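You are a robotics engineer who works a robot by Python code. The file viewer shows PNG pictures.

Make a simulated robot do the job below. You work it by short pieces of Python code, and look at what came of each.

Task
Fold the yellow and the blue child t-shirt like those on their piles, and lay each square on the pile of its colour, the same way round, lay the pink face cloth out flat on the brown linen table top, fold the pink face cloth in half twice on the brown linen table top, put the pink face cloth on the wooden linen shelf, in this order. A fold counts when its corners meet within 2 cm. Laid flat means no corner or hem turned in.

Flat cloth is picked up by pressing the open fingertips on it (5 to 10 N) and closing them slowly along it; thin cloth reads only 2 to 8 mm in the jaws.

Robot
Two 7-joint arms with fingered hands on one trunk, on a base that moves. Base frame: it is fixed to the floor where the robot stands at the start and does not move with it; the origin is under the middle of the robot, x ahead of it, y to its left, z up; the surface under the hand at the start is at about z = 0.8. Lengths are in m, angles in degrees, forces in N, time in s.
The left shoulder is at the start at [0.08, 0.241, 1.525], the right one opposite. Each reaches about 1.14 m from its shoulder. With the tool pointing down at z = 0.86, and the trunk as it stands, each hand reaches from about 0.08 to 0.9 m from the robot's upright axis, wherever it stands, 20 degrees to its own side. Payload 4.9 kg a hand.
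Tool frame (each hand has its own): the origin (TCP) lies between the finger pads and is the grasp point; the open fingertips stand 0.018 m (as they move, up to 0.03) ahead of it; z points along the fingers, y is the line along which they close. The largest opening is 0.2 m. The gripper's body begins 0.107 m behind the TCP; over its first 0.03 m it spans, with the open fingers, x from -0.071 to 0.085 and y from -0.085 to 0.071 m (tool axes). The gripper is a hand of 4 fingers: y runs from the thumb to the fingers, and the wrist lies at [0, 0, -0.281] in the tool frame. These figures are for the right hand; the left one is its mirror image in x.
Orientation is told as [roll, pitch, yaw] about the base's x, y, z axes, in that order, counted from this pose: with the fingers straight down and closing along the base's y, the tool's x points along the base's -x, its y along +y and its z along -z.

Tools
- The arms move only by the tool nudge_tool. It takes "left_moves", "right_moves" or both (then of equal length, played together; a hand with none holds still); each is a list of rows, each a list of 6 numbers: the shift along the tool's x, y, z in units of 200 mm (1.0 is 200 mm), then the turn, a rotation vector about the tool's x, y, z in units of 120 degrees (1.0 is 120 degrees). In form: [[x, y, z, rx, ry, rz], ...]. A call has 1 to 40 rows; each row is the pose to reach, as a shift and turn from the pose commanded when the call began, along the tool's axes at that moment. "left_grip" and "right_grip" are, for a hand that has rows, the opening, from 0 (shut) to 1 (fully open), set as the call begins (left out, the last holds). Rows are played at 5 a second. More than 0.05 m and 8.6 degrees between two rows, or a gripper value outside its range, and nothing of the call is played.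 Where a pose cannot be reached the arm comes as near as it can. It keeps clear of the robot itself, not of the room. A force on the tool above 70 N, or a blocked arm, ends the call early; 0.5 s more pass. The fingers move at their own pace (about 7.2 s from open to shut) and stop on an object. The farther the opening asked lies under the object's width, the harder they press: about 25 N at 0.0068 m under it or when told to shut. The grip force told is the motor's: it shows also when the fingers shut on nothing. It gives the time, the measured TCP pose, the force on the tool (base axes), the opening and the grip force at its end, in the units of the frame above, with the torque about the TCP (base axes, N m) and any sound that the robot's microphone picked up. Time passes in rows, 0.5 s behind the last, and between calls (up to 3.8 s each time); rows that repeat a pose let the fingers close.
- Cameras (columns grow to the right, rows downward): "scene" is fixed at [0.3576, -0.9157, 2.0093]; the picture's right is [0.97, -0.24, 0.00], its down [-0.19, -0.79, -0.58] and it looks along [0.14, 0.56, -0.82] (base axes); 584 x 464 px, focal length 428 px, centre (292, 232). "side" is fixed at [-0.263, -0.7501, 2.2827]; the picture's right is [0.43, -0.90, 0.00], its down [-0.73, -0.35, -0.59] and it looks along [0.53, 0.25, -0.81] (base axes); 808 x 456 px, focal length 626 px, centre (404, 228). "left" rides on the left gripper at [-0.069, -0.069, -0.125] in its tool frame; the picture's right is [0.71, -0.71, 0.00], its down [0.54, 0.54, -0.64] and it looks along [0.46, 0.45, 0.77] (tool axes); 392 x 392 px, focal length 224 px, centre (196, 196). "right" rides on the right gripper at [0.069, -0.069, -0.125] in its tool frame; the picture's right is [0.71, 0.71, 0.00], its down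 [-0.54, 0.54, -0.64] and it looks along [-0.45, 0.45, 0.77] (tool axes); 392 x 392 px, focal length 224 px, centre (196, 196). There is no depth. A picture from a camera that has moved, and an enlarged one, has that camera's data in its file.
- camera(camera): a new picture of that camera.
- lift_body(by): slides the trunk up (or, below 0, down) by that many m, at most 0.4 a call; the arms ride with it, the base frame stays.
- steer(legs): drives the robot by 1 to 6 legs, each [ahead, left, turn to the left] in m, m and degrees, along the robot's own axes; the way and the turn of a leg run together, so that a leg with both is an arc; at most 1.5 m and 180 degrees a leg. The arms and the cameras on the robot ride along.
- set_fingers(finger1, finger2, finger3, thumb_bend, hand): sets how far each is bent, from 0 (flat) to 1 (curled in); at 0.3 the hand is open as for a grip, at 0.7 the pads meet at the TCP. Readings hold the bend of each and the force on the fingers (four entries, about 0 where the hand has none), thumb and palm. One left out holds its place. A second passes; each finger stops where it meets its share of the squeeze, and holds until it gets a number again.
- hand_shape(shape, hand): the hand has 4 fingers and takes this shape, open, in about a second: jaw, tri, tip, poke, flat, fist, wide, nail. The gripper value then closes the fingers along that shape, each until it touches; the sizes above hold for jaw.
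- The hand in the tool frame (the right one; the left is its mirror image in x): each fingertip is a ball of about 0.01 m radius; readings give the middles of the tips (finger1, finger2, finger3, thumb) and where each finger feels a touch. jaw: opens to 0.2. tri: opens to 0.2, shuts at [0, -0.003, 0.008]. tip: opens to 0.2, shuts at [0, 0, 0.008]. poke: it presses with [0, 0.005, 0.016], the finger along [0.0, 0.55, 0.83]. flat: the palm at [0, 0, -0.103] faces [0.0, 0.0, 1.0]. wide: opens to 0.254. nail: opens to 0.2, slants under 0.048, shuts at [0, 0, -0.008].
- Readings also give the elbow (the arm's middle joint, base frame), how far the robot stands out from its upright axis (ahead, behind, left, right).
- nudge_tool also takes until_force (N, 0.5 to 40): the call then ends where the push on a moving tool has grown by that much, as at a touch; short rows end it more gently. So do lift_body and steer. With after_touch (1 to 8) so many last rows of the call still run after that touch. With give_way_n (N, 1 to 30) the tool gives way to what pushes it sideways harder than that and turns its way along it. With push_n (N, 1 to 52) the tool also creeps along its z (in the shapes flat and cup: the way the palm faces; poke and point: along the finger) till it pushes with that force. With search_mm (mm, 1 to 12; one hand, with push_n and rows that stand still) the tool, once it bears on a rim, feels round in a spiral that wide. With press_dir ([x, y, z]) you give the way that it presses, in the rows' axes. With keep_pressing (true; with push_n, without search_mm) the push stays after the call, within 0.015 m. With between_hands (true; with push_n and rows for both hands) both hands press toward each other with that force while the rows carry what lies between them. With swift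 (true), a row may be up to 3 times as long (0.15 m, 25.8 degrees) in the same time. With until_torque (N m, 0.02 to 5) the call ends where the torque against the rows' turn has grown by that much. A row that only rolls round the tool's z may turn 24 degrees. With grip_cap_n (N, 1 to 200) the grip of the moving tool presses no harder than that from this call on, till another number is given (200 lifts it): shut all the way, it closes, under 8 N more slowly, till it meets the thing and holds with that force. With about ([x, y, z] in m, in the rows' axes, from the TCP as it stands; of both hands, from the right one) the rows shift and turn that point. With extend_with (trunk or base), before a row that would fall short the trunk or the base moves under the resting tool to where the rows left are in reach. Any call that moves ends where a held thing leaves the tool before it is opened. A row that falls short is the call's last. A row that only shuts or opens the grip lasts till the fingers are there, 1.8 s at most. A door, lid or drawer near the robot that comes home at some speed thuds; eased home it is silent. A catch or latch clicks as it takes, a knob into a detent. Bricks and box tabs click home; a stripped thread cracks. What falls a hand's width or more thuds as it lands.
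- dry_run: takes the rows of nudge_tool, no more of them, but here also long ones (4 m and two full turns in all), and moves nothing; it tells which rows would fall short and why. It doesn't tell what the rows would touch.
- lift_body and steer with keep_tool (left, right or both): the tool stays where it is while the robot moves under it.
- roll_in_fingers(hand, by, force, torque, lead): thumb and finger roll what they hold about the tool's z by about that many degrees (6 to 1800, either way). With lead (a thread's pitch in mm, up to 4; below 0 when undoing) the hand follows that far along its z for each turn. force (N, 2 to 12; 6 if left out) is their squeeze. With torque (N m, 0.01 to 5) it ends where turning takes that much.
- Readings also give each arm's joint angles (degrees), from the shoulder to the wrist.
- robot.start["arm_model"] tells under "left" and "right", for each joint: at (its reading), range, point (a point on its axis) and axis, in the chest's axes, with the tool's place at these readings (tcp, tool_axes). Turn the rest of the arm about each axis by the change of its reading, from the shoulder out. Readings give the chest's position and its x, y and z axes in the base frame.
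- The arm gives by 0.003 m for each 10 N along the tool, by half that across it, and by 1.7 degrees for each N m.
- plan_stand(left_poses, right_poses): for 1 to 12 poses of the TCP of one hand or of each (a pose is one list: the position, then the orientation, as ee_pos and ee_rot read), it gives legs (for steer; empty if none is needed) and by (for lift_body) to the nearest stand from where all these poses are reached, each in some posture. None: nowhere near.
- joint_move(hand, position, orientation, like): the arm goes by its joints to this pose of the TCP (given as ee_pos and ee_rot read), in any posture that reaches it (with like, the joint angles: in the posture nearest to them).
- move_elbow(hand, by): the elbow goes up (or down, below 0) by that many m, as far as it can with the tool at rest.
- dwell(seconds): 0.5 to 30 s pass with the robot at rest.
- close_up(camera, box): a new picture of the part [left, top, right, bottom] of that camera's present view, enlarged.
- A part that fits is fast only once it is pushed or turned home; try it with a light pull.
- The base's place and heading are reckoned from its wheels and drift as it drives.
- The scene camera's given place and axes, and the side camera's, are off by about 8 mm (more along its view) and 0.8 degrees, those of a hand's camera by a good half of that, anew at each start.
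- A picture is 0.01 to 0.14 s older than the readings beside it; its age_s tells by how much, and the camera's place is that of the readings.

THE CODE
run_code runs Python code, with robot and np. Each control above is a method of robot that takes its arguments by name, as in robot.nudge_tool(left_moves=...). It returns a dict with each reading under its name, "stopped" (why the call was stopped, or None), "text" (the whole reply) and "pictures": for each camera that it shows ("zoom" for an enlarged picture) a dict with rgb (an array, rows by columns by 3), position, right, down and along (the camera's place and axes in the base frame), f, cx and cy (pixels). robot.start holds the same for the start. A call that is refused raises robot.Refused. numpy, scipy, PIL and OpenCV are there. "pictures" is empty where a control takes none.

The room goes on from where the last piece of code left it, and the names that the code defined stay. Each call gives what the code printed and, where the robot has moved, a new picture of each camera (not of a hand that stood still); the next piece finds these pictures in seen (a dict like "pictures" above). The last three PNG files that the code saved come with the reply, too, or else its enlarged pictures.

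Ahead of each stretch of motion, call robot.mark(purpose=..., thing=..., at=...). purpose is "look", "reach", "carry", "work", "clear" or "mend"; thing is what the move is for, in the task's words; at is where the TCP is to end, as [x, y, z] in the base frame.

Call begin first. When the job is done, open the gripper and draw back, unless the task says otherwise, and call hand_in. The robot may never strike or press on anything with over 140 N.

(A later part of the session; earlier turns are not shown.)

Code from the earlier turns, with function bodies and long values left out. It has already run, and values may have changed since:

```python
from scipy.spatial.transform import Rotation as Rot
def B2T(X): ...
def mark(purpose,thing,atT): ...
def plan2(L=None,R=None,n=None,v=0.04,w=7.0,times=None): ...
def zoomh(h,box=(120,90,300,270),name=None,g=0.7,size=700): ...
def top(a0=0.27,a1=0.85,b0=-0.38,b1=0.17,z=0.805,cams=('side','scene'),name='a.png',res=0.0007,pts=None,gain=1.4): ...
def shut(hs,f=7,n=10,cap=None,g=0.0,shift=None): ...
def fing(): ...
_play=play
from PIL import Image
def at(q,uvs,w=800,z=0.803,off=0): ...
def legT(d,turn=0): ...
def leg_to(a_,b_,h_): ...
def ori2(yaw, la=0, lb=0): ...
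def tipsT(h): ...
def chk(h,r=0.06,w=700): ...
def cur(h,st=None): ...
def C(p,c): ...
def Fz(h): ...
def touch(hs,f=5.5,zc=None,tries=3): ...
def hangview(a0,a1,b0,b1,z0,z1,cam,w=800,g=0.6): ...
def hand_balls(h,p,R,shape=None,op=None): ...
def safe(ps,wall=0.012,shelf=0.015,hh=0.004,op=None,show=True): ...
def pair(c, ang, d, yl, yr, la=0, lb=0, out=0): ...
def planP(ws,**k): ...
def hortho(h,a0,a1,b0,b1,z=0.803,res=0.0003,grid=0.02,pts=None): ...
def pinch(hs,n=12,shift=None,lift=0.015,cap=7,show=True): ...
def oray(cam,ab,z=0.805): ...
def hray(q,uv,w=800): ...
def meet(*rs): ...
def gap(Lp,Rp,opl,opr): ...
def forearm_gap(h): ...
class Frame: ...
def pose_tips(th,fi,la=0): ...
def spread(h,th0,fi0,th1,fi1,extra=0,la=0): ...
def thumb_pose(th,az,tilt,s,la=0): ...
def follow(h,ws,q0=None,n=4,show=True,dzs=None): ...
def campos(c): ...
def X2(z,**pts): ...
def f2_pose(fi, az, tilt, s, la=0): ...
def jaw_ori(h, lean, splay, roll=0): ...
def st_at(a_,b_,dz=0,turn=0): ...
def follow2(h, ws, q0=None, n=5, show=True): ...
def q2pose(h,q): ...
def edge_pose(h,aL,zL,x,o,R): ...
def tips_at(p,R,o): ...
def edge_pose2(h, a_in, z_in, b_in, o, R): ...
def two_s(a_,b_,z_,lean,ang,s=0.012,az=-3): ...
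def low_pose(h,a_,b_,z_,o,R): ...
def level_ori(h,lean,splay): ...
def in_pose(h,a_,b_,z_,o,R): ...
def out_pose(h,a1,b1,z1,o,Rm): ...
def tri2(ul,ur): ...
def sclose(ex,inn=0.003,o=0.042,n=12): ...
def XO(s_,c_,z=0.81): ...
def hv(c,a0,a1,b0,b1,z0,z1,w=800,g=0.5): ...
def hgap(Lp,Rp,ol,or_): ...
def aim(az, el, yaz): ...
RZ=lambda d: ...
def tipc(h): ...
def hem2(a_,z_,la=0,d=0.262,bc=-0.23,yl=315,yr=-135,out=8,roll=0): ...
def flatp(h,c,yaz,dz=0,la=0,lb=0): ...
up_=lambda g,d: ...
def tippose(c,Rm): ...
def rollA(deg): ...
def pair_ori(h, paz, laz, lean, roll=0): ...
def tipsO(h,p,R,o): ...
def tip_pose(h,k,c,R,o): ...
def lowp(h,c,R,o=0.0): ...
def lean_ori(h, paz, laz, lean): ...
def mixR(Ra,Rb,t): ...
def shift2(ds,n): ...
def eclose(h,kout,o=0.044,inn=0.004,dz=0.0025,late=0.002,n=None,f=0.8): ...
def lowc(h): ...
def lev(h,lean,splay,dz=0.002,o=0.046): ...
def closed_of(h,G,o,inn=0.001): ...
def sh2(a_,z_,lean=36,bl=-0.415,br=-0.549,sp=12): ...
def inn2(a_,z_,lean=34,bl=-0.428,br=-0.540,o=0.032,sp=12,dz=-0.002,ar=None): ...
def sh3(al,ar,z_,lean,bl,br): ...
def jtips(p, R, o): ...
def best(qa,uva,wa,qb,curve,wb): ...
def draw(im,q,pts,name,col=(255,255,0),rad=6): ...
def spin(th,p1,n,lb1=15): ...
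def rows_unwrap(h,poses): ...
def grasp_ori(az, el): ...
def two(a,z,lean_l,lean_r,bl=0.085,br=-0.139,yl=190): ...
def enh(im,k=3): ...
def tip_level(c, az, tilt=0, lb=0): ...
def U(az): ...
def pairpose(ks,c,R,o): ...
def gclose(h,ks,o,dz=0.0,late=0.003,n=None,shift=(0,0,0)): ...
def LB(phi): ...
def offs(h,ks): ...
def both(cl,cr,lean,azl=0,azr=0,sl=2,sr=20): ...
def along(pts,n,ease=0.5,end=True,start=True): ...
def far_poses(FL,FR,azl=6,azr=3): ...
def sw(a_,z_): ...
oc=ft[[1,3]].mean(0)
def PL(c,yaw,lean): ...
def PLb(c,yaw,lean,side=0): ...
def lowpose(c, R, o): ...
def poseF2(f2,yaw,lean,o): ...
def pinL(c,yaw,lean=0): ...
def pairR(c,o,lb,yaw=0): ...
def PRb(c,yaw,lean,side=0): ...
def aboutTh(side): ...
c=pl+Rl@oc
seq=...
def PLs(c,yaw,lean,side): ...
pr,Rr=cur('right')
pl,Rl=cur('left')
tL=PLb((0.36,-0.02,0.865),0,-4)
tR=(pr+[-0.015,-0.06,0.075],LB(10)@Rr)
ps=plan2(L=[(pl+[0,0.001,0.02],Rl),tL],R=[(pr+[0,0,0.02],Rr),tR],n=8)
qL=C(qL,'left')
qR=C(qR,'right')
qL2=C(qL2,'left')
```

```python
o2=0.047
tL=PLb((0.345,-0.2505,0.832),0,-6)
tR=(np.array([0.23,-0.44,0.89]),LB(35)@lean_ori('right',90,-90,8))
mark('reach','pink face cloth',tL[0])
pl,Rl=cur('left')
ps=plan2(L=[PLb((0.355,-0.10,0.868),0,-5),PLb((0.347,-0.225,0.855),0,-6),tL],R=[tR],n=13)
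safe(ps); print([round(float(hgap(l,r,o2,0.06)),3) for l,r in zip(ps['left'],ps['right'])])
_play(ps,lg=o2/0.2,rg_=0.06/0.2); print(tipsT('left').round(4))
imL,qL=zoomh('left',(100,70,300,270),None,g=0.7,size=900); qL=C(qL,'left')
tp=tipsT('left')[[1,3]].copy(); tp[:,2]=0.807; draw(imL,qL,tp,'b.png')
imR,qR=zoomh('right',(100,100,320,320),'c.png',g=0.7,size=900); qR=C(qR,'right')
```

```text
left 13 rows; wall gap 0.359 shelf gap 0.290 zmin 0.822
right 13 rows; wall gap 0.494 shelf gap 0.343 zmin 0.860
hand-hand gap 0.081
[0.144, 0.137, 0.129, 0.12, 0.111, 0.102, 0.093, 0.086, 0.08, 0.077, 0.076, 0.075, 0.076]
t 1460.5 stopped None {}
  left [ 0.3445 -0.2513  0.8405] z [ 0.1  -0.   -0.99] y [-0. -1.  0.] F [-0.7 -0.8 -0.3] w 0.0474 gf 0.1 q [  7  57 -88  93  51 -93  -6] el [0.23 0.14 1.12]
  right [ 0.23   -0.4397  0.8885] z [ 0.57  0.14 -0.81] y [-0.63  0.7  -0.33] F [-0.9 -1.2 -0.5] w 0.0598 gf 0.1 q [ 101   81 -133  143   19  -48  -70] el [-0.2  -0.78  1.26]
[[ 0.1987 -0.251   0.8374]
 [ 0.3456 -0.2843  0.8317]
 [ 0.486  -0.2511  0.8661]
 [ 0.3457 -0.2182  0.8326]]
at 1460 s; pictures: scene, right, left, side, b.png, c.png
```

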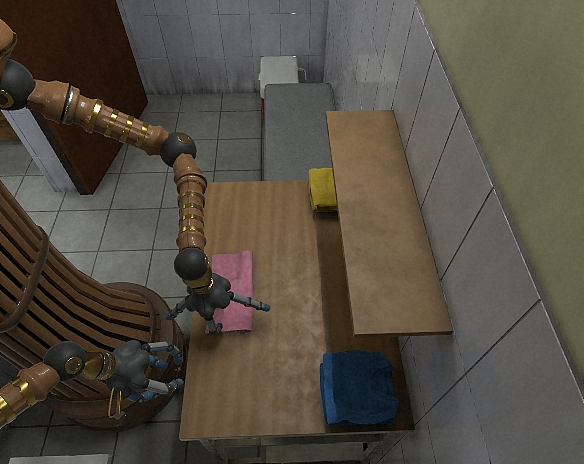

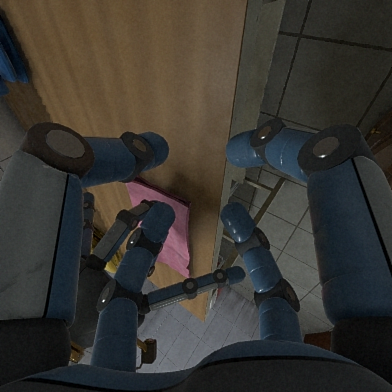

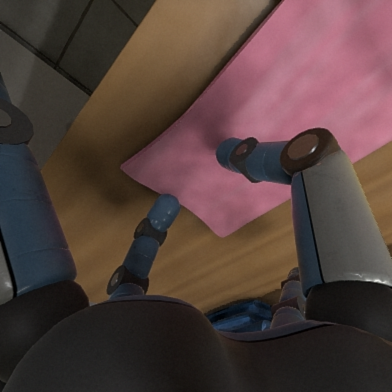

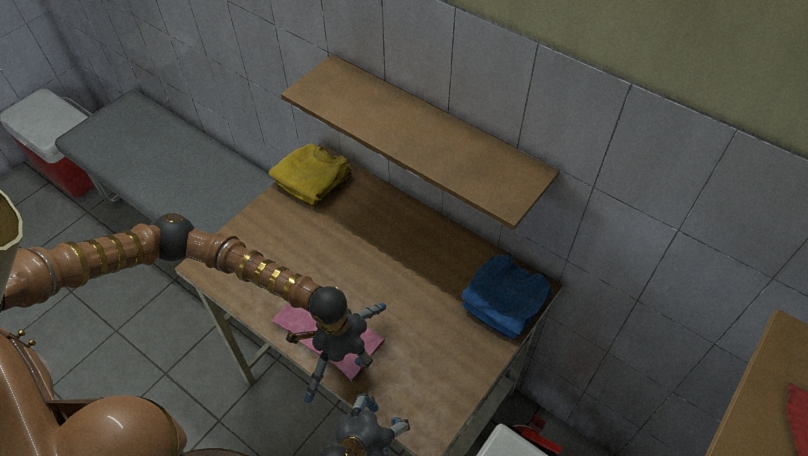

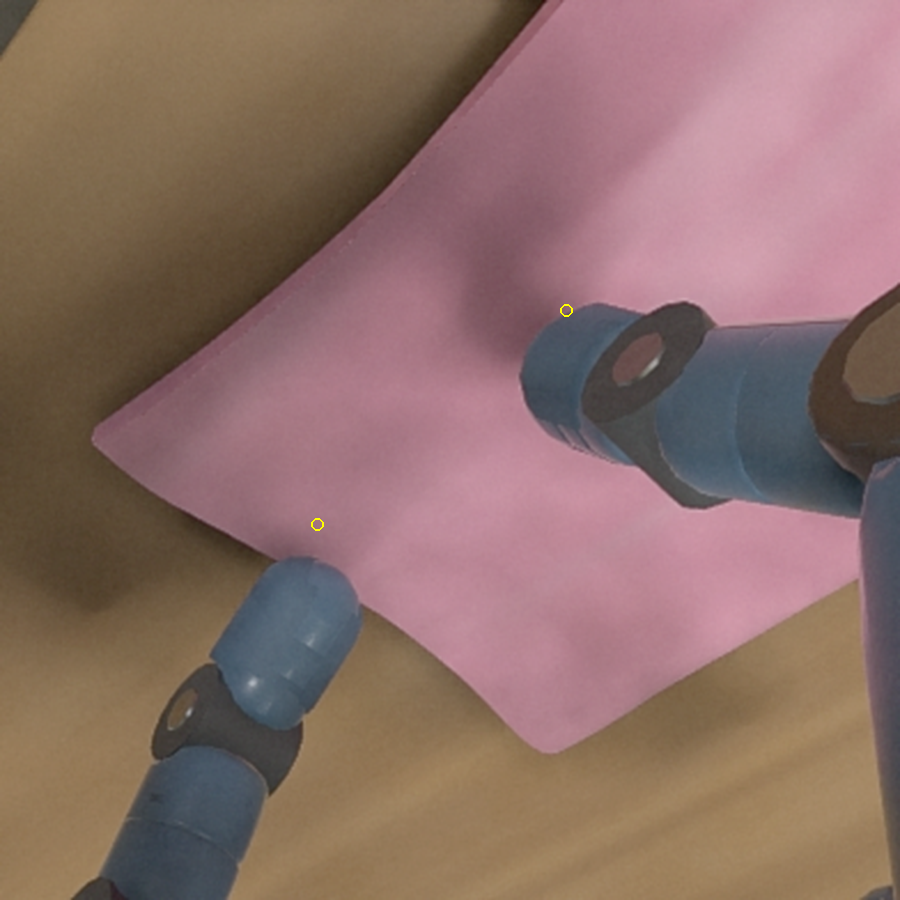

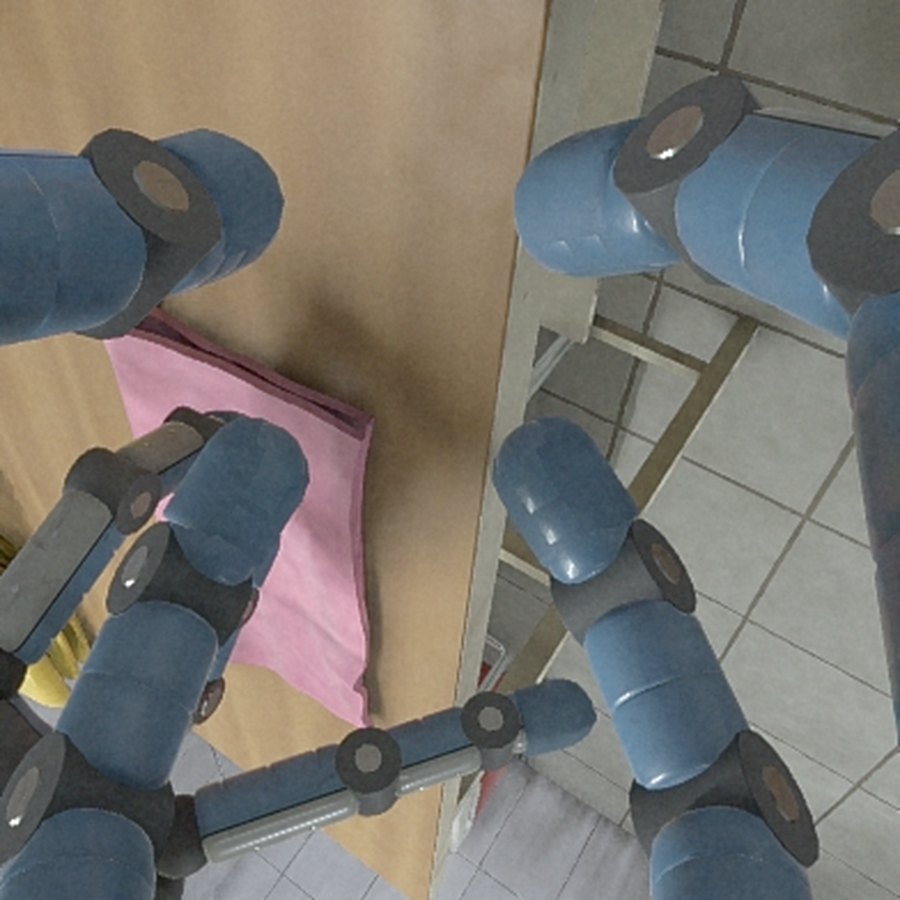

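```python
for z in(0.807,0.811): print(z,at(qL,[(92,438),(180,508),(272,558),(370,608),(550,753)],900,z).tolist())
print(meet(hray(qL,(92,438),900),hray(qR,(366,440),900)))
```

```text
0.807 [[0.3006, -0.2953, 0.807], [0.3224, -0.2988, 0.807], [0.3446, -0.2977, 0.807], [0.3703, -0.2955, 0.807], [0.4441, -0.3056, 0.807]]
0.811 [[0.2995, -0.2923, 0.811], [0.3207, -0.2957, 0.811], [0.3423, -0.2946, 0.811], [0.3674, -0.2925, 0.811], [0.4393, -0.3023, 0.811]]
(array([ 0.3005, -0.2943,  0.8086]), [0.0004, 0.0004])
at 1460 s; pictures: none, as the robot has not moved
```

```python
tL=PLb((0.346,-0.2553,0.8172),0,-6)
mark('reach','pink face cloth',tL[0])
_play(plan2(L=[tL],n=3),check=False,show=False)
print(touch(['left'],6.0)); t_in=tipsT('left')[[1,3]]; print(t_in.round(4))
shut(['left'],0,14,8,shift={'left':(0,0.021,-0.0003)}); fing(); print(tipsT('left').round(4))
imL,qL=zoomh('left',(100,70,300,270),'b.png',g=0.7,size=900); qL=C(qL,'left')
imR,qR=zoomh('right',(110,150,240,290),'c.png',g=0.7,size=800); qR=C(qR,'right')
qs=top(0.26,0.50,-0.33,0.05,z=0.805,res=0.0005)
```

```text
t 1462.5 stopped None {}
  left [ 0.3462 -0.2568  0.8236] z [ 0.11 -0.   -0.99] y [-0. -1.  0.] F [-0.9  0.7  8.1] w 0.0458 gf 0.0 q [  6  56 -88  91  50 -91  -7] el [0.23 0.13 1.11]
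  right [ 0.2297 -0.4393  0.8888] z [ 0.57  0.14 -0.81] y [-0.63  0.7  -0.32] F [-1.2 -1.2 -0.1] w 0.0598 gf 0.1 q [ 101   81 -133  143   19  -48  -70] el [-0.2  -0.78  1.26]
True
[[ 0.3473 -0.2898  0.8148]
 [ 0.3473 -0.2237  0.8157]]
t 1465.7 stopped None {}
  left [ 0.3456 -0.237   0.8241] z [ 0.11 -0.01 -0.99] y [-0.   -1.    0.01] F [-0.5 -3.2  7.2] w 0.0037 gf 8.0 q [  9  56 -89  93  50 -92  -8] el [0.22 0.16 1.11]
  right [ 0.2299 -0.4394  0.8887] z [ 0.57  0.14 -0.81] y [-0.63  0.7  -0.32] F [-1.1 -1.2 -0.1] w 0.0598 gf 0.0 q [ 101   81 -133  143   19  -48  -70] el [-0.2  -0.78  1.26]
  left ff [0.0, 0.1, 0.1, 0.1, 0.0, 0.0] tips [[-125, 0, 2], [1, 15, 10], [120, 0, 5], [1, -8, 8]]
  right ff [0.0, 0.0, 0.0, 0.0, 0.1, 0.0] tips [[40, 0, 8], [0, 39, 9], [-40, 1, 8], [0, -40, 7]]
[[ 0.2219 -0.2364  0.8087]
 [ 0.3473 -0.2521  0.8148]
 [ 0.4658 -0.2371  0.8323]
 [ 0.3474 -0.229   0.8163]]
at 1466 s; pictures: scene, left, side, b.png, c.png, a.png
```

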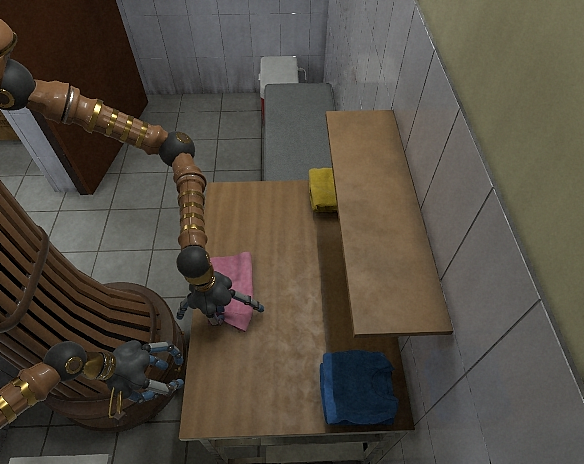

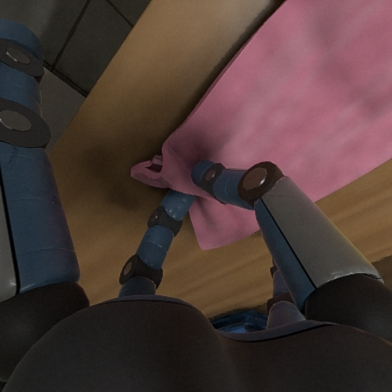

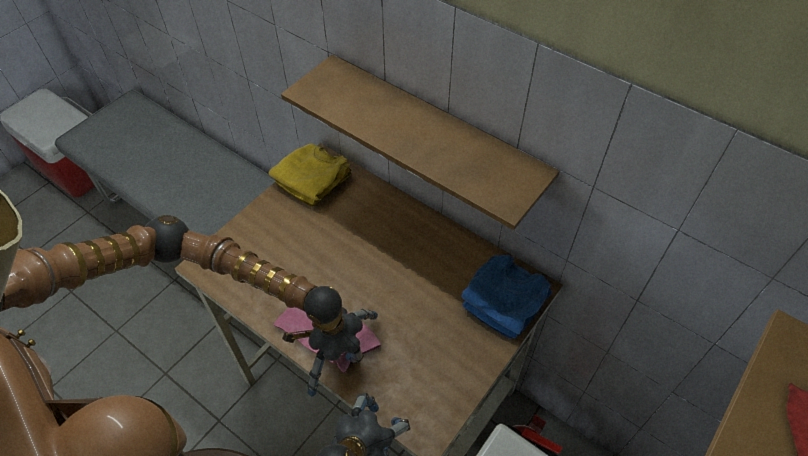

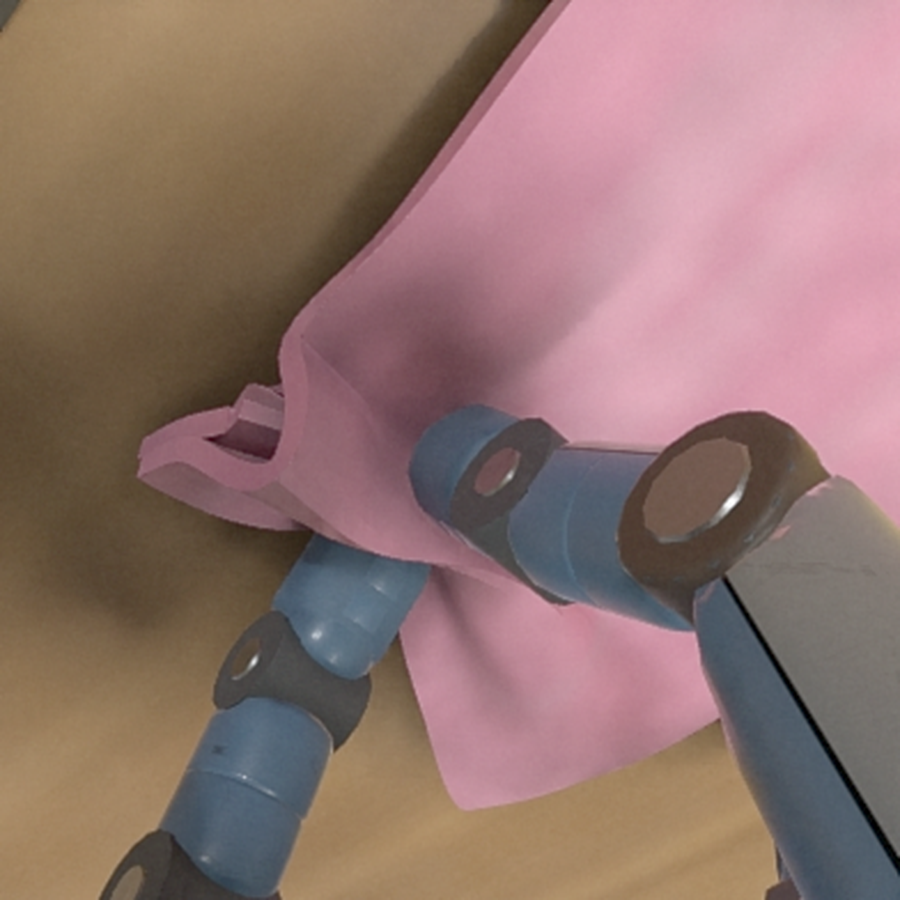

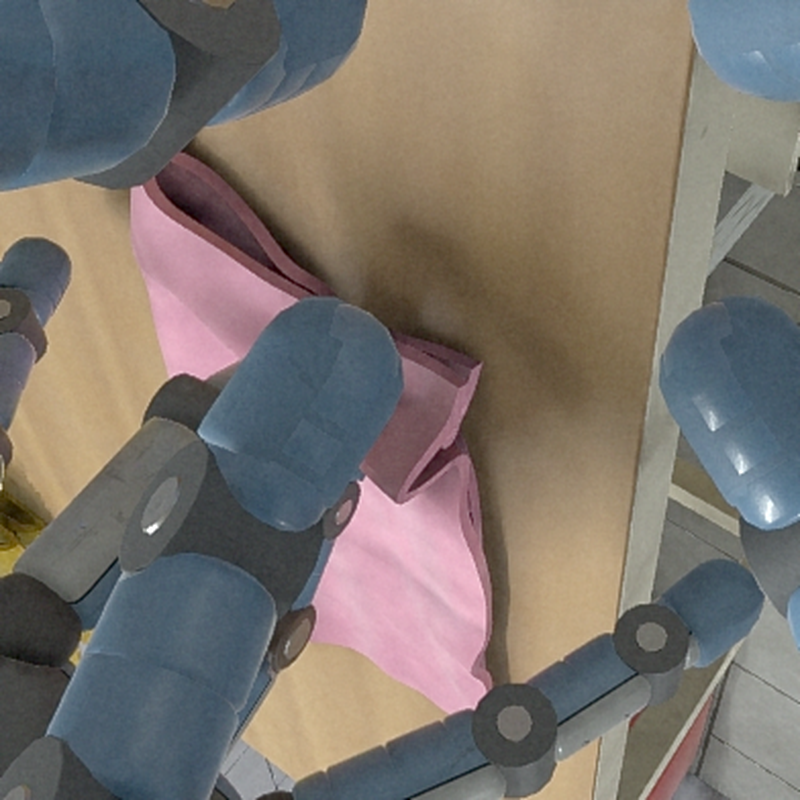

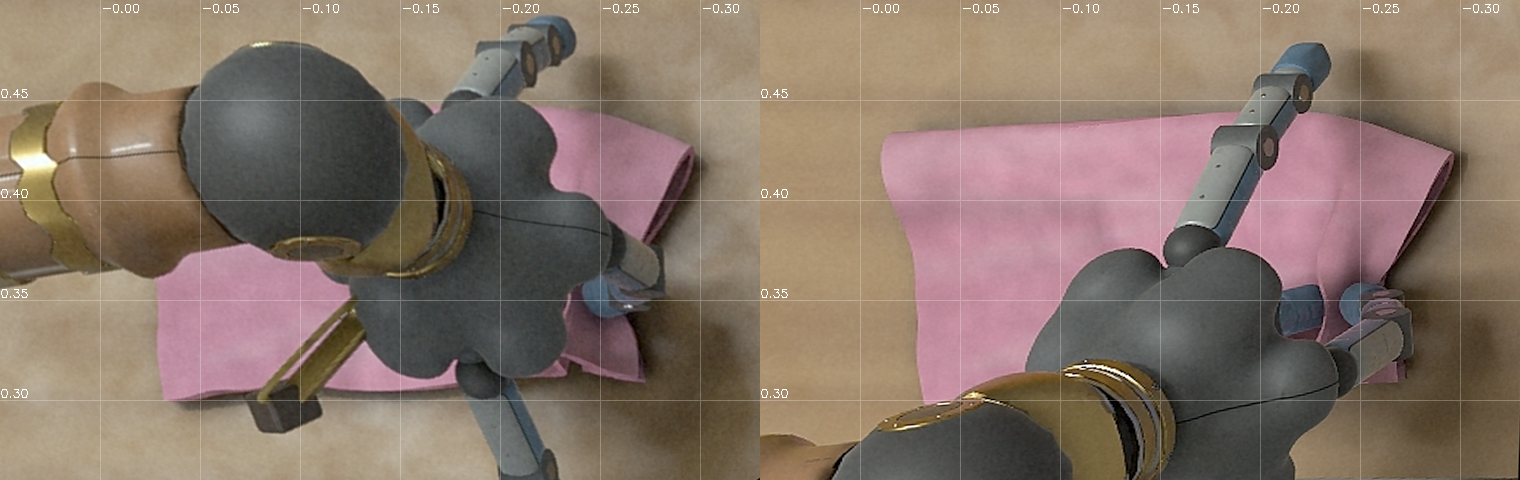

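```python
oc2=np.array([0.001,0.0035,0.009])
def PF(c,side,lean=-6,yaw=0):
    R=Rot.from_rotvec([-np.radians(side),0,0]).as_matrix()@RZ(yaw)@ori2(180,lean,0); return (np.array(c,float)-R@oc2,R)
pl,Rl=cur('left'); print(pl+Rl@oc2)
mark('work','pink face cloth',(0.346,-0.17,0.893))
ps=plan2(L=[PF((0.347,-0.237,0.832),2),PF((0.347,-0.226,0.853),6),PF((0.346,-0.203,0.873),12),PF((0.345,-0.175,0.883),18)],n=12)
safe(ps); _play(ps); fing()
imL,qL=zoomh('left',(60,20,340,300),'b.png',g=0.7,size=900); qL=C(qL,'left')
imR,qR=zoomh('right',(110,160,240,300),'c.png',g=0.7,size=800); qR=C(qR,'right')
qs=top(0.26,0.50,-0.33,0.05,z=0.805,res=0.0005)
```

```text
[ 0.34754548 -0.24059848  0.81528174]
left 12 rows; wall gap 0.373 shelf gap 0.302 zmin 0.810
hand-hand gap 0.089
t 1468.5 stopped None {}
  left [ 0.3431 -0.1683  0.8875] z [ 0.1  -0.3  -0.95] y [ 0.   -0.95  0.3 ] F [-0.5  0.6 -1.3] w 0.0037 gf 7.9 q [ 32  51 -89 112  52 -86 -14] el [0.17 0.28 1.08]
  right [ 0.2299 -0.4392  0.8888] z [ 0.57  0.14 -0.81] y [-0.63  0.7  -0.32] F [-1.1 -0.9  0.1] w 0.0598 gf 0.0 q [ 101   81 -133  143   19  -47  -70] el [-0.2  -0.78  1.26]
  left ff [0.0, 0.0, 0.0, 0.0, 0.0, 0.0] tips [[-114, 0, 5], [0, 16, 9], [115, 0, 6], [1, -8, 8]]
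  right ff [0.0, 0.0, 0.0, 0.0, 0.0, 0.0] tips [[40, 0, 8], [0, 39, 9], [-40, 1, 8], [0, -40, 7]]
at 1469 s; pictures: scene, left, side, b.png, c.png, a.png
```

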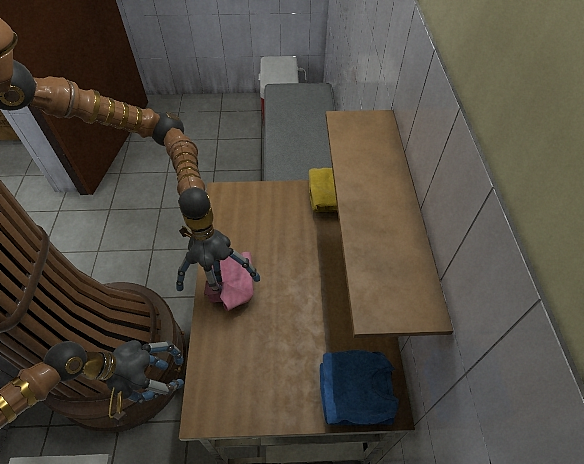

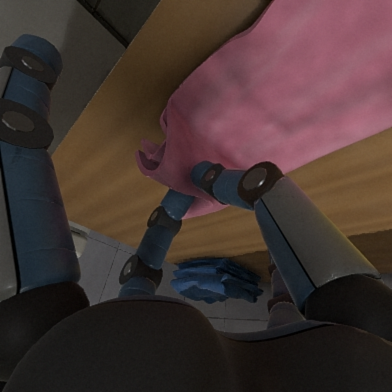

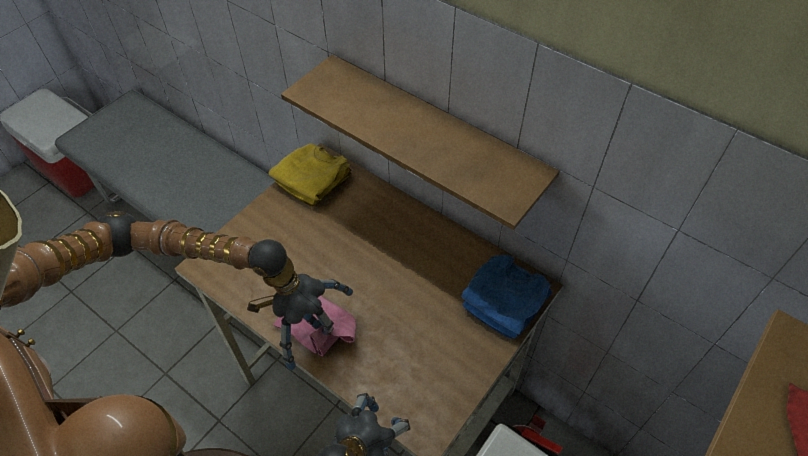

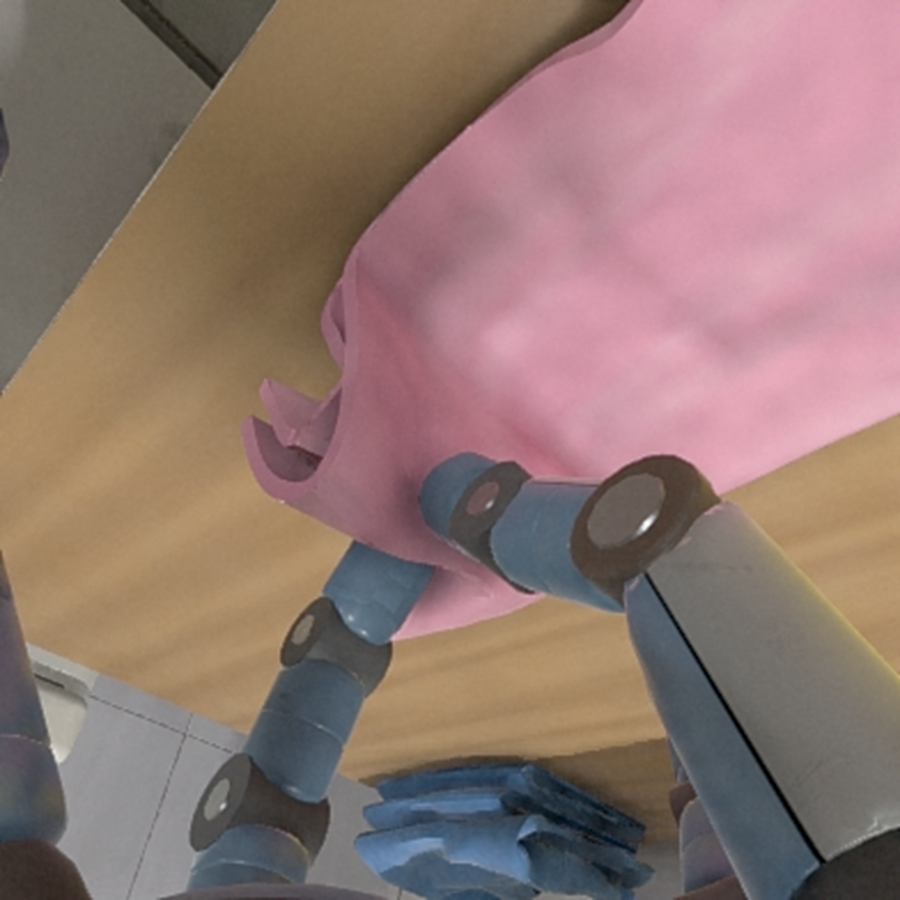

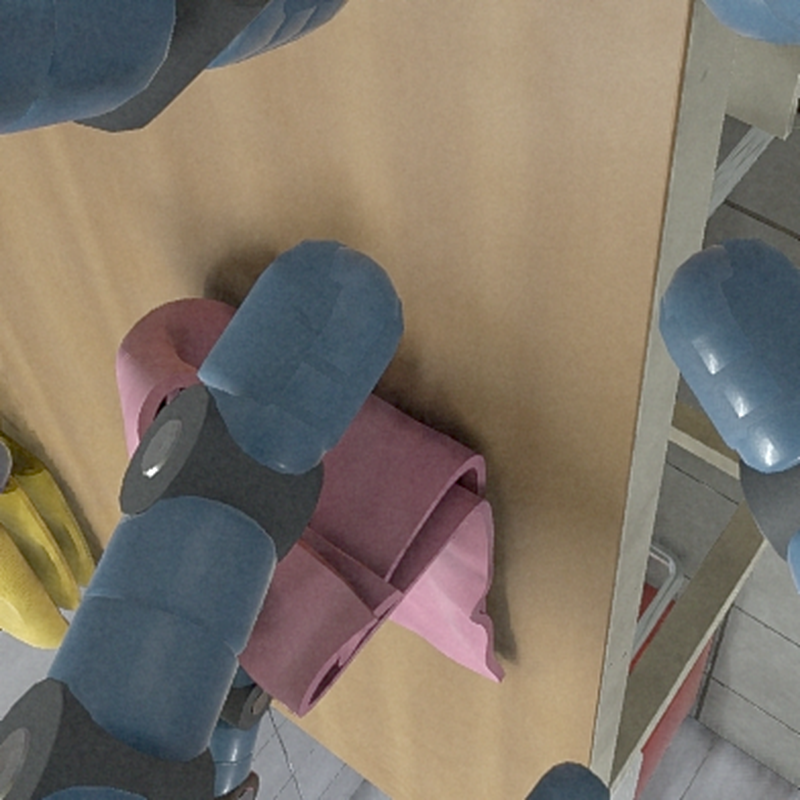

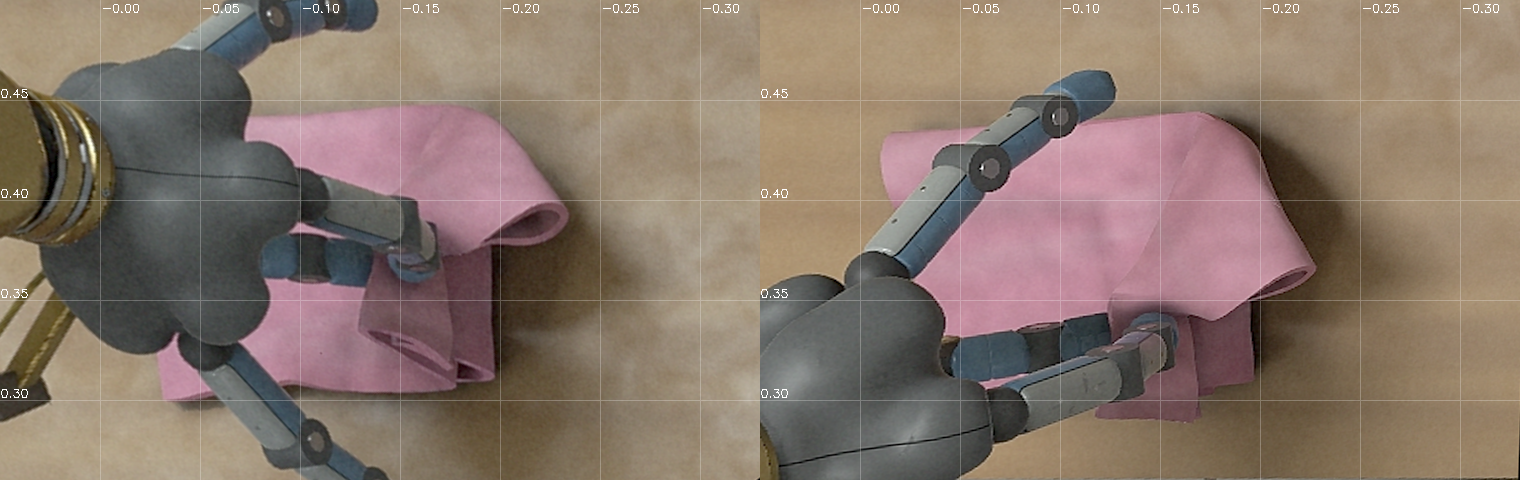

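```python
mark('work','pink face cloth',(0.35,-0.105,0.862))
ps=plan2(L=[PF((0.348,-0.145,0.878),27,-11),PF((0.351,-0.112,0.860),38,-16)],n=9)
safe(ps); _play(ps); fing(); print(tipsT('left').round(4))
imL,qL=zoomh('left',(60,20,340,300),'b.png',g=0.7,size=900); qL=C(qL,'left')
imR,qR=zoomh('right',(110,160,240,300),'c.png',g=0.7,size=800); qR=C(qR,'right')
qs=top(0.26,0.50,-0.28,0.05,z=0.805,res=0.00045)
```

```text
left 9 rows; wall gap 0.375 shelf gap 0.304 zmin 0.827
hand-hand gap 0.173
t 1470.8 stopped None {}
  left [ 0.3472 -0.1045  0.865 ] z [ 0.28 -0.59 -0.76] y [-0.   -0.79  0.62] F [-0.8  0.3 -1.6] w 0.0034 gf 8.3 q [  63   42 -105  119   47  -62  -28] el [0.02 0.38 1.02]
  right [ 0.2298 -0.4393  0.8888] z [ 0.57  0.14 -0.81] y [-0.63  0.7  -0.32] F [-1.  -1.  -0.1] w 0.0598 gf 0.0 q [ 101   81 -133  143   19  -47  -70] el [-0.2  -0.78  1.26]
  left ff [0.0, 0.0, 0.1, 0.0, 0.0, 0.1] tips [[-114, 0, 5], [0, 16, 9], [115, 0, 6], [1, -6, 8]]
  right ff [0.0, 0.0, 0.0, 0.0, 0.0, 0.1] tips [[40, 0, 8], [0, 39, 9], [-40, 1, 8], [0, -40, 7]]
[[ 0.2387 -0.127   0.836 ]
 [ 0.3492 -0.1225  0.868 ]
 [ 0.4595 -0.0888  0.8853]
 [ 0.35   -0.1038  0.8556]]
at 1471 s; pictures: scene, left, side, b.png, c.png, a.png
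```

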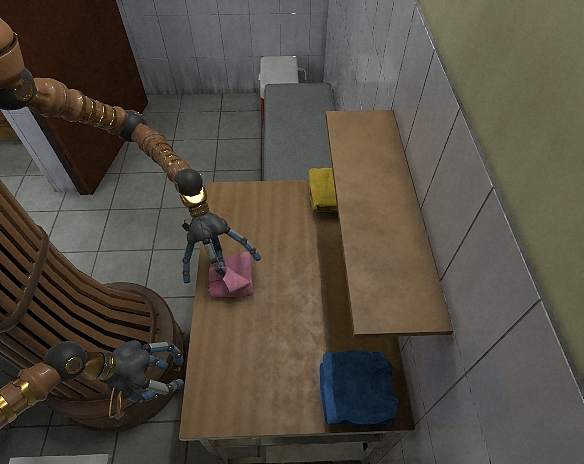

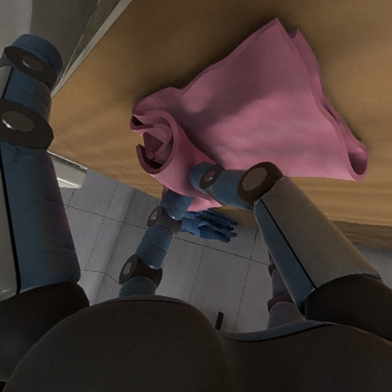

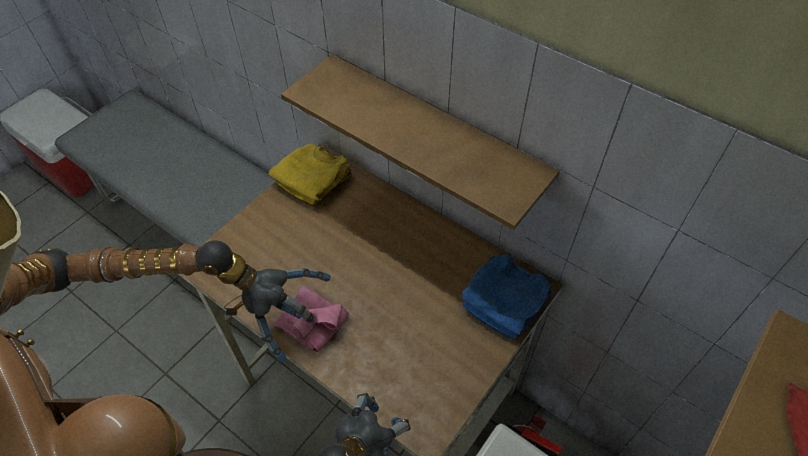

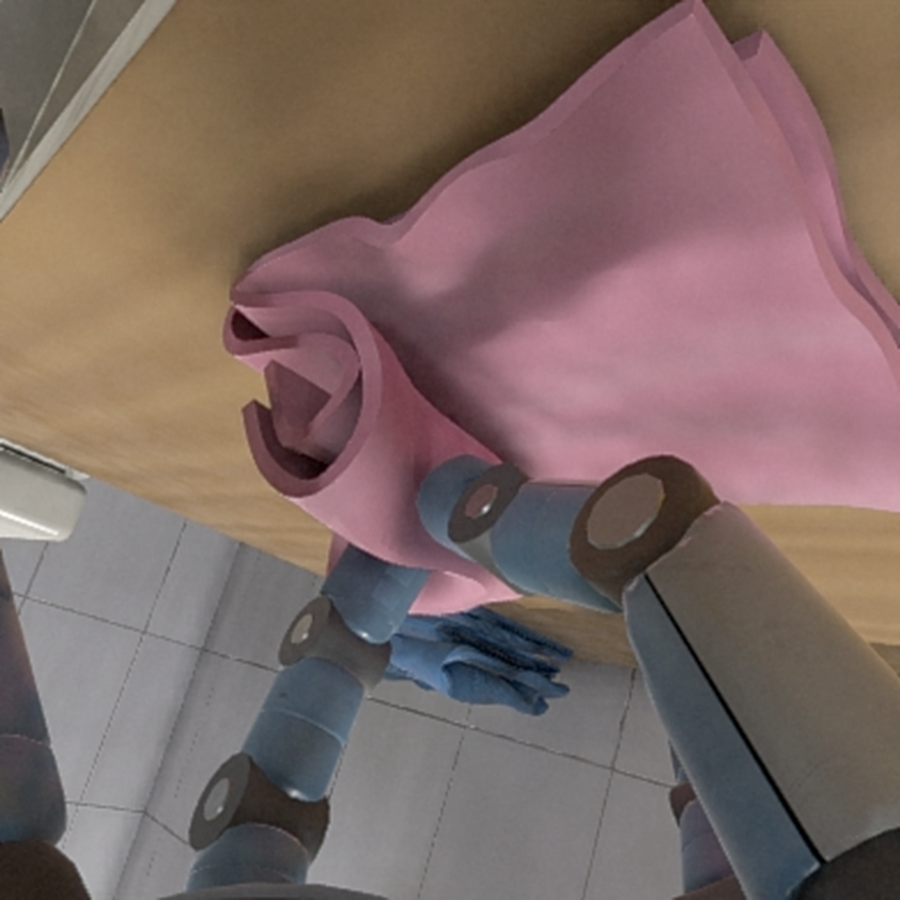

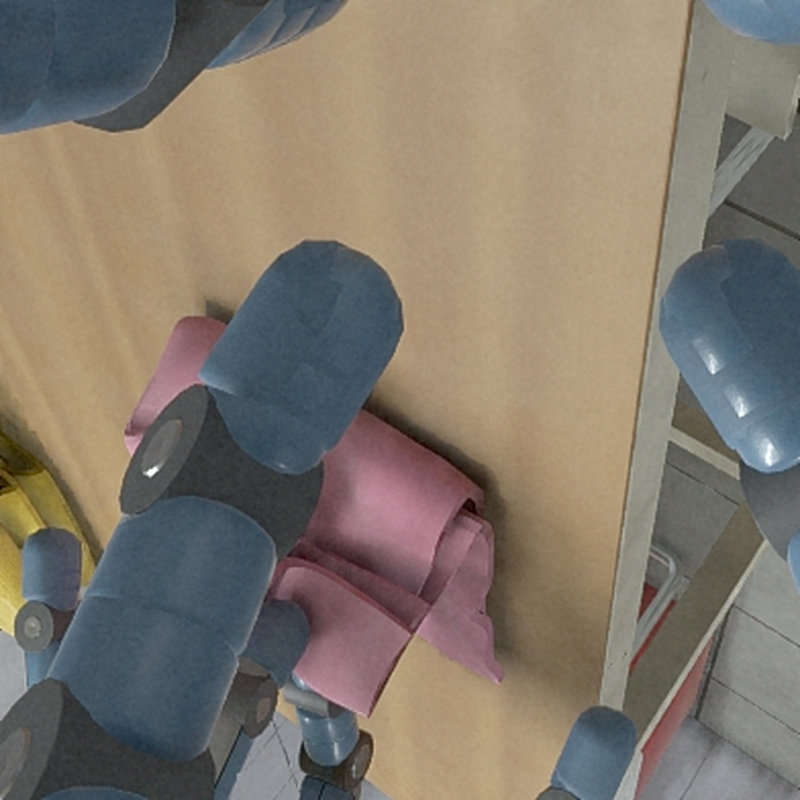

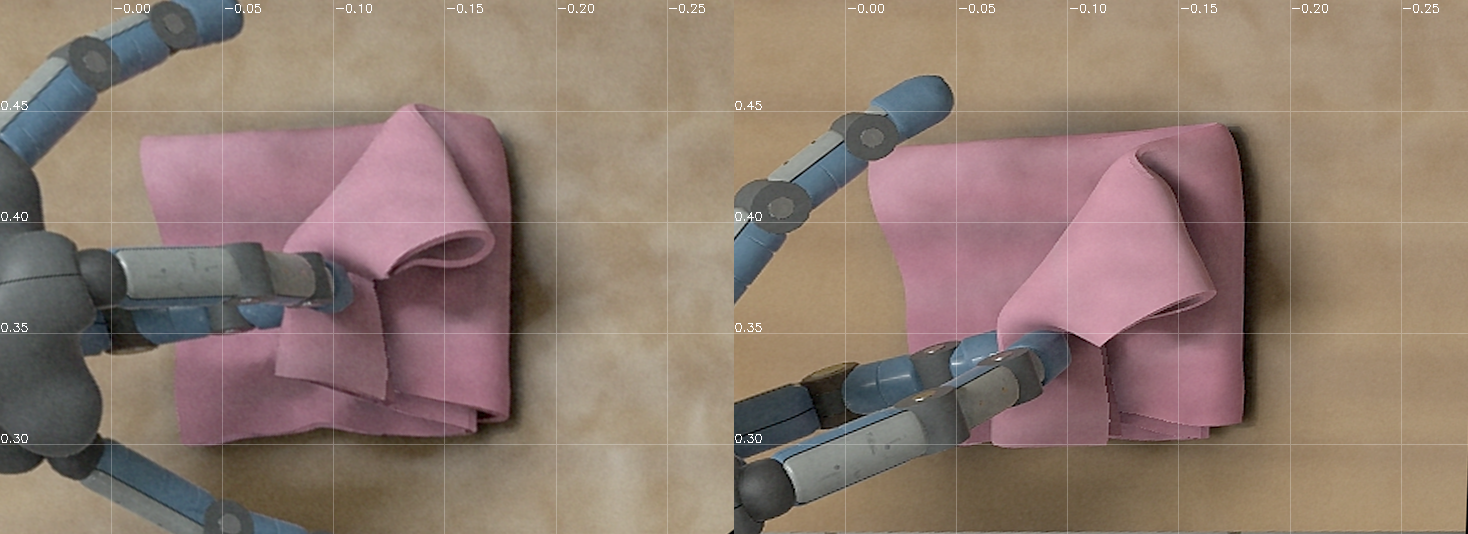

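```python
im1,q1=hangview(0.29,0.45,-0.20,-0.05,0.8,0.89,'side',950,0.7); Image.fromarray(im1).save('a.png')
im2,q2=hangview(0.29,0.45,-0.20,-0.05,0.8,0.89,'scene',950,0.7); Image.fromarray(im2).save('c.png')
imL,qL=zoomh('left',(120,75,220,195),'b.png',g=0.6,size=850); qL=C(qL,'left')
```

```text
at 1471 s; pictures: a.png, c.png, b.png
```

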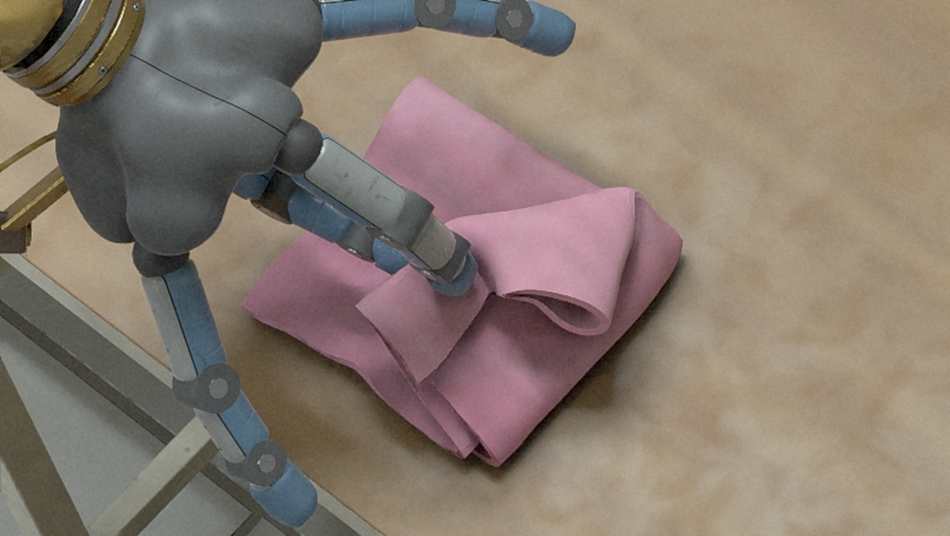

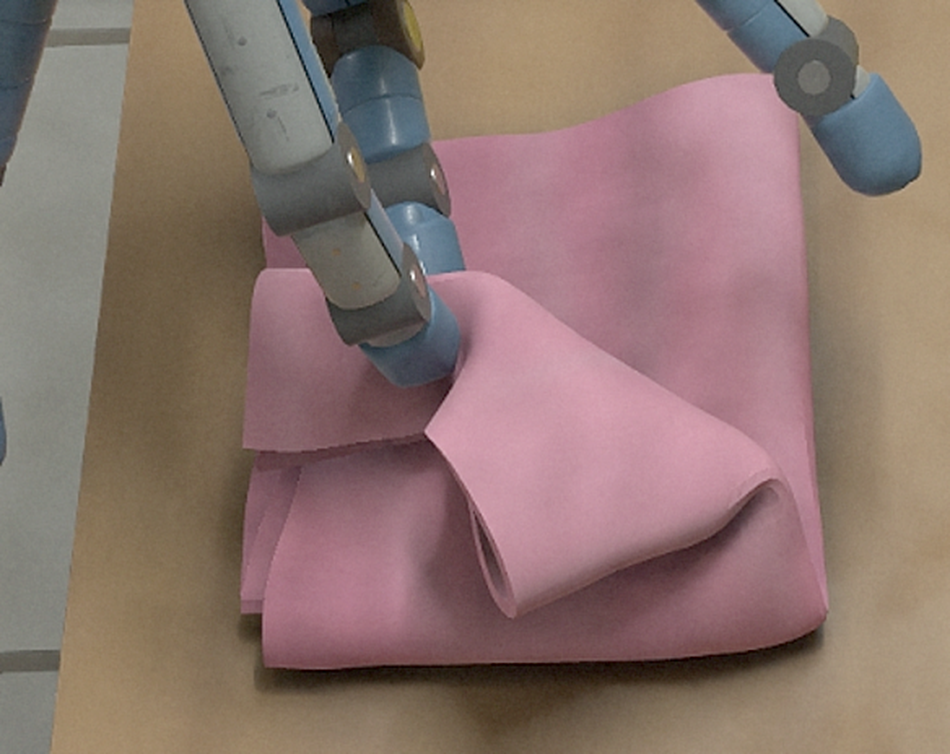

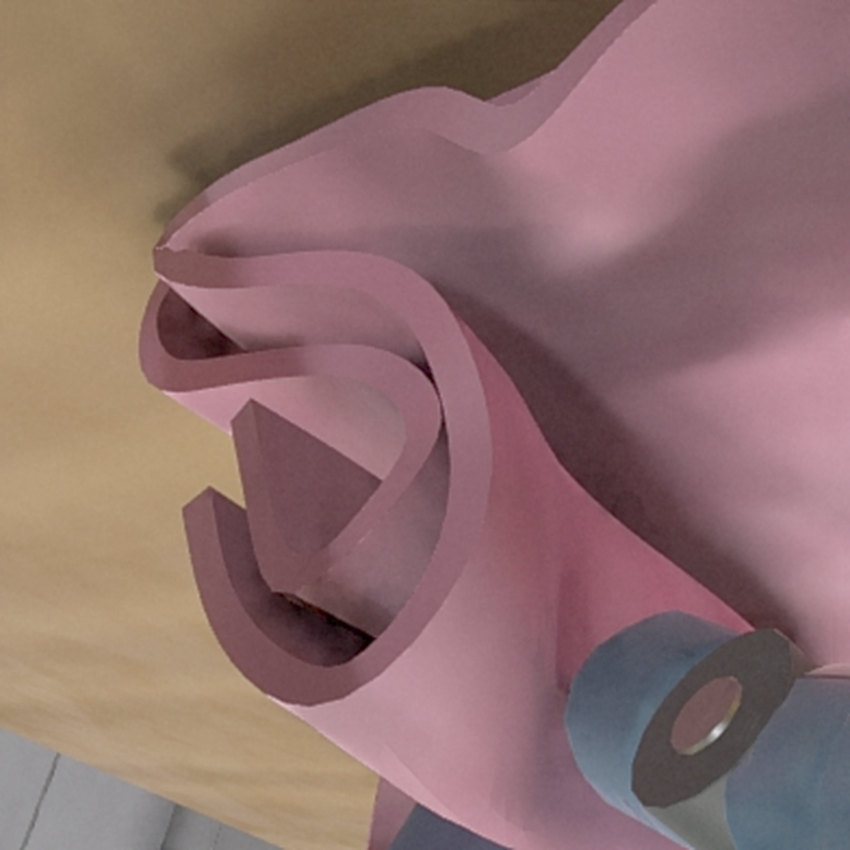

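```python
def tri(uvL,uvS,q=q1): return meet(hray(qL,uvL,850),hray(q,uvS,950))
print('cam',B2T(qL['position']).round(3))
print('TR',tri((197,497),(420,385)),tri((197,497),(245,449),q2))
print('BR',tri((242,415),(430,380)),tri((242,415),(256,465),q2))
print('apex',tri((310,700),(357,305)),tri((330,700),(260,270),q2))
print('inner nose',tri((157,262),(462,458)),tri((157,262),(242,612),q2))
print('outer nose',tri((143,345),(497,465)),tri((143,345),(264,666),q2))
def onA(uv,a):
    o,d=hray(qL,uv,850); return o+d*(a-o[0])/d[0]
topl=[(157,262),(250,270),(370,268),(440,320),(470,430),(455,540),(390,640),(310,690),(240,640),(197,497)]
botl=[(160,300),(147,345),(180,372),(260,365),(350,360),(415,385),(415,450),(360,530),(285,590),(258,520),(242,415)]
for a in(0.300,0.305,0.31,0.315):
    for nm,l in(('top',topl),('bot',botl)):
        P=np.array([onA(u,a) for u in l]); print(a,nm,round(np.linalg.norm(np.diff(P,axis=0),axis=1).sum(),3),P[:,1:].round(3).tolist())
```

```text
cam [0.241 0.017 0.902]
TR (array([ 0.3084, -0.1417,  0.8437]), [0.0008, 0.0008]) (array([ 0.3078, -0.1407,  0.8438]), [0.0005, 0.0005])
BR (array([ 0.3125, -0.1404,  0.8341]), [0.0038, 0.0038]) (array([ 0.3087, -0.1392,  0.8336]), [0.0005, 0.0005])
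apex (array([ 0.3113, -0.1061,  0.8688]), [0.0024, 0.0024]) (array([ 0.3116, -0.1057,  0.8673]), [0.001, 0.001])
inner nose (array([ 0.3032, -0.1656,  0.811 ]), [0.0005, 0.0005]) (array([ 0.3038, -0.1663,  0.8104]), [0.0008, 0.0008])
outer nose (array([ 0.3099, -0.1811,  0.8142]), [0.0003, 0.0003]) (array([ 0.3112, -0.1826,  0.8135]), [0.0004, 0.0004])
0.3 top 0.156 [[-0.158, 0.815], [-0.131, 0.823], [-0.106, 0.83], [-0.09, 0.839], [-0.081, 0.851], [-0.078, 0.86], [-0.082, 0.868], [-0.091, 0.872], [-0.105, 0.866], [-0.124, 0.85]]
0.3 bot 0.123 [[-0.152, 0.821], [-0.151, 0.827], [-0.139, 0.833], [-0.121, 0.836], [-0.103, 0.84], [-0.091, 0.845], [-0.087, 0.851], [-0.091, 0.858], [-0.1, 0.862], [-0.109, 0.854], [-0.12, 0.842]]
0.305 top 0.169 [[-0.172, 0.808], [-0.144, 0.816], [-0.116, 0.823], [-0.099, 0.833], [-0.089, 0.846], [-0.086, 0.857], [-0.09, 0.865], [-0.1, 0.869], [-0.115, 0.863], [-0.135, 0.846]]
0.305 bot 0.133 [[-0.166, 0.815], [-0.165, 0.821], [-0.152, 0.828], [-0.132, 0.831], [-0.113, 0.834], [-0.1, 0.84], [-0.096, 0.847], [-0.101, 0.854], [-0.11, 0.859], [-0.12, 0.85], [-0.132, 0.837]]
0.31 top 0.182 [[-0.187, 0.8], [-0.156, 0.81], [-0.126, 0.817], [-0.108, 0.828], [-0.097, 0.842], [-0.094, 0.853], [-0.098, 0.862], [-0.109, 0.866], [-0.125, 0.86], [-0.147, 0.841]]
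0.31 bot 0.144 [[-0.181, 0.808], [-0.179, 0.815], [-0.165, 0.822], [-0.144, 0.825], [-0.123, 0.829], [-0.109, 0.835], [-0.105, 0.842], [-0.11, 0.85], [-0.12, 0.855], [-0.131, 0.846], [-0.144, 0.832]]
0.315 top 0.195 [[-0.202, 0.793], [-0.169, 0.803], [-0.137, 0.811], [-0.118, 0.822], [-0.105, 0.837], [-0.101, 0.849], [-0.107, 0.859], [-0.118, 0.864], [-0.136, 0.857], [-0.159, 0.837]]
0.315 bot 0.154 [[-0.195, 0.801], [-0.193, 0.809], [-0.178, 0.816], [-0.155, 0.82], [-0.133, 0.824], [-0.118, 0.83], [-0.114, 0.838], [-0.119, 0.846], [-0.13, 0.852], [-0.141, 0.842], [-0.155, 0.827]]
at 1471 s; pictures: none, as the robot has not moved
```

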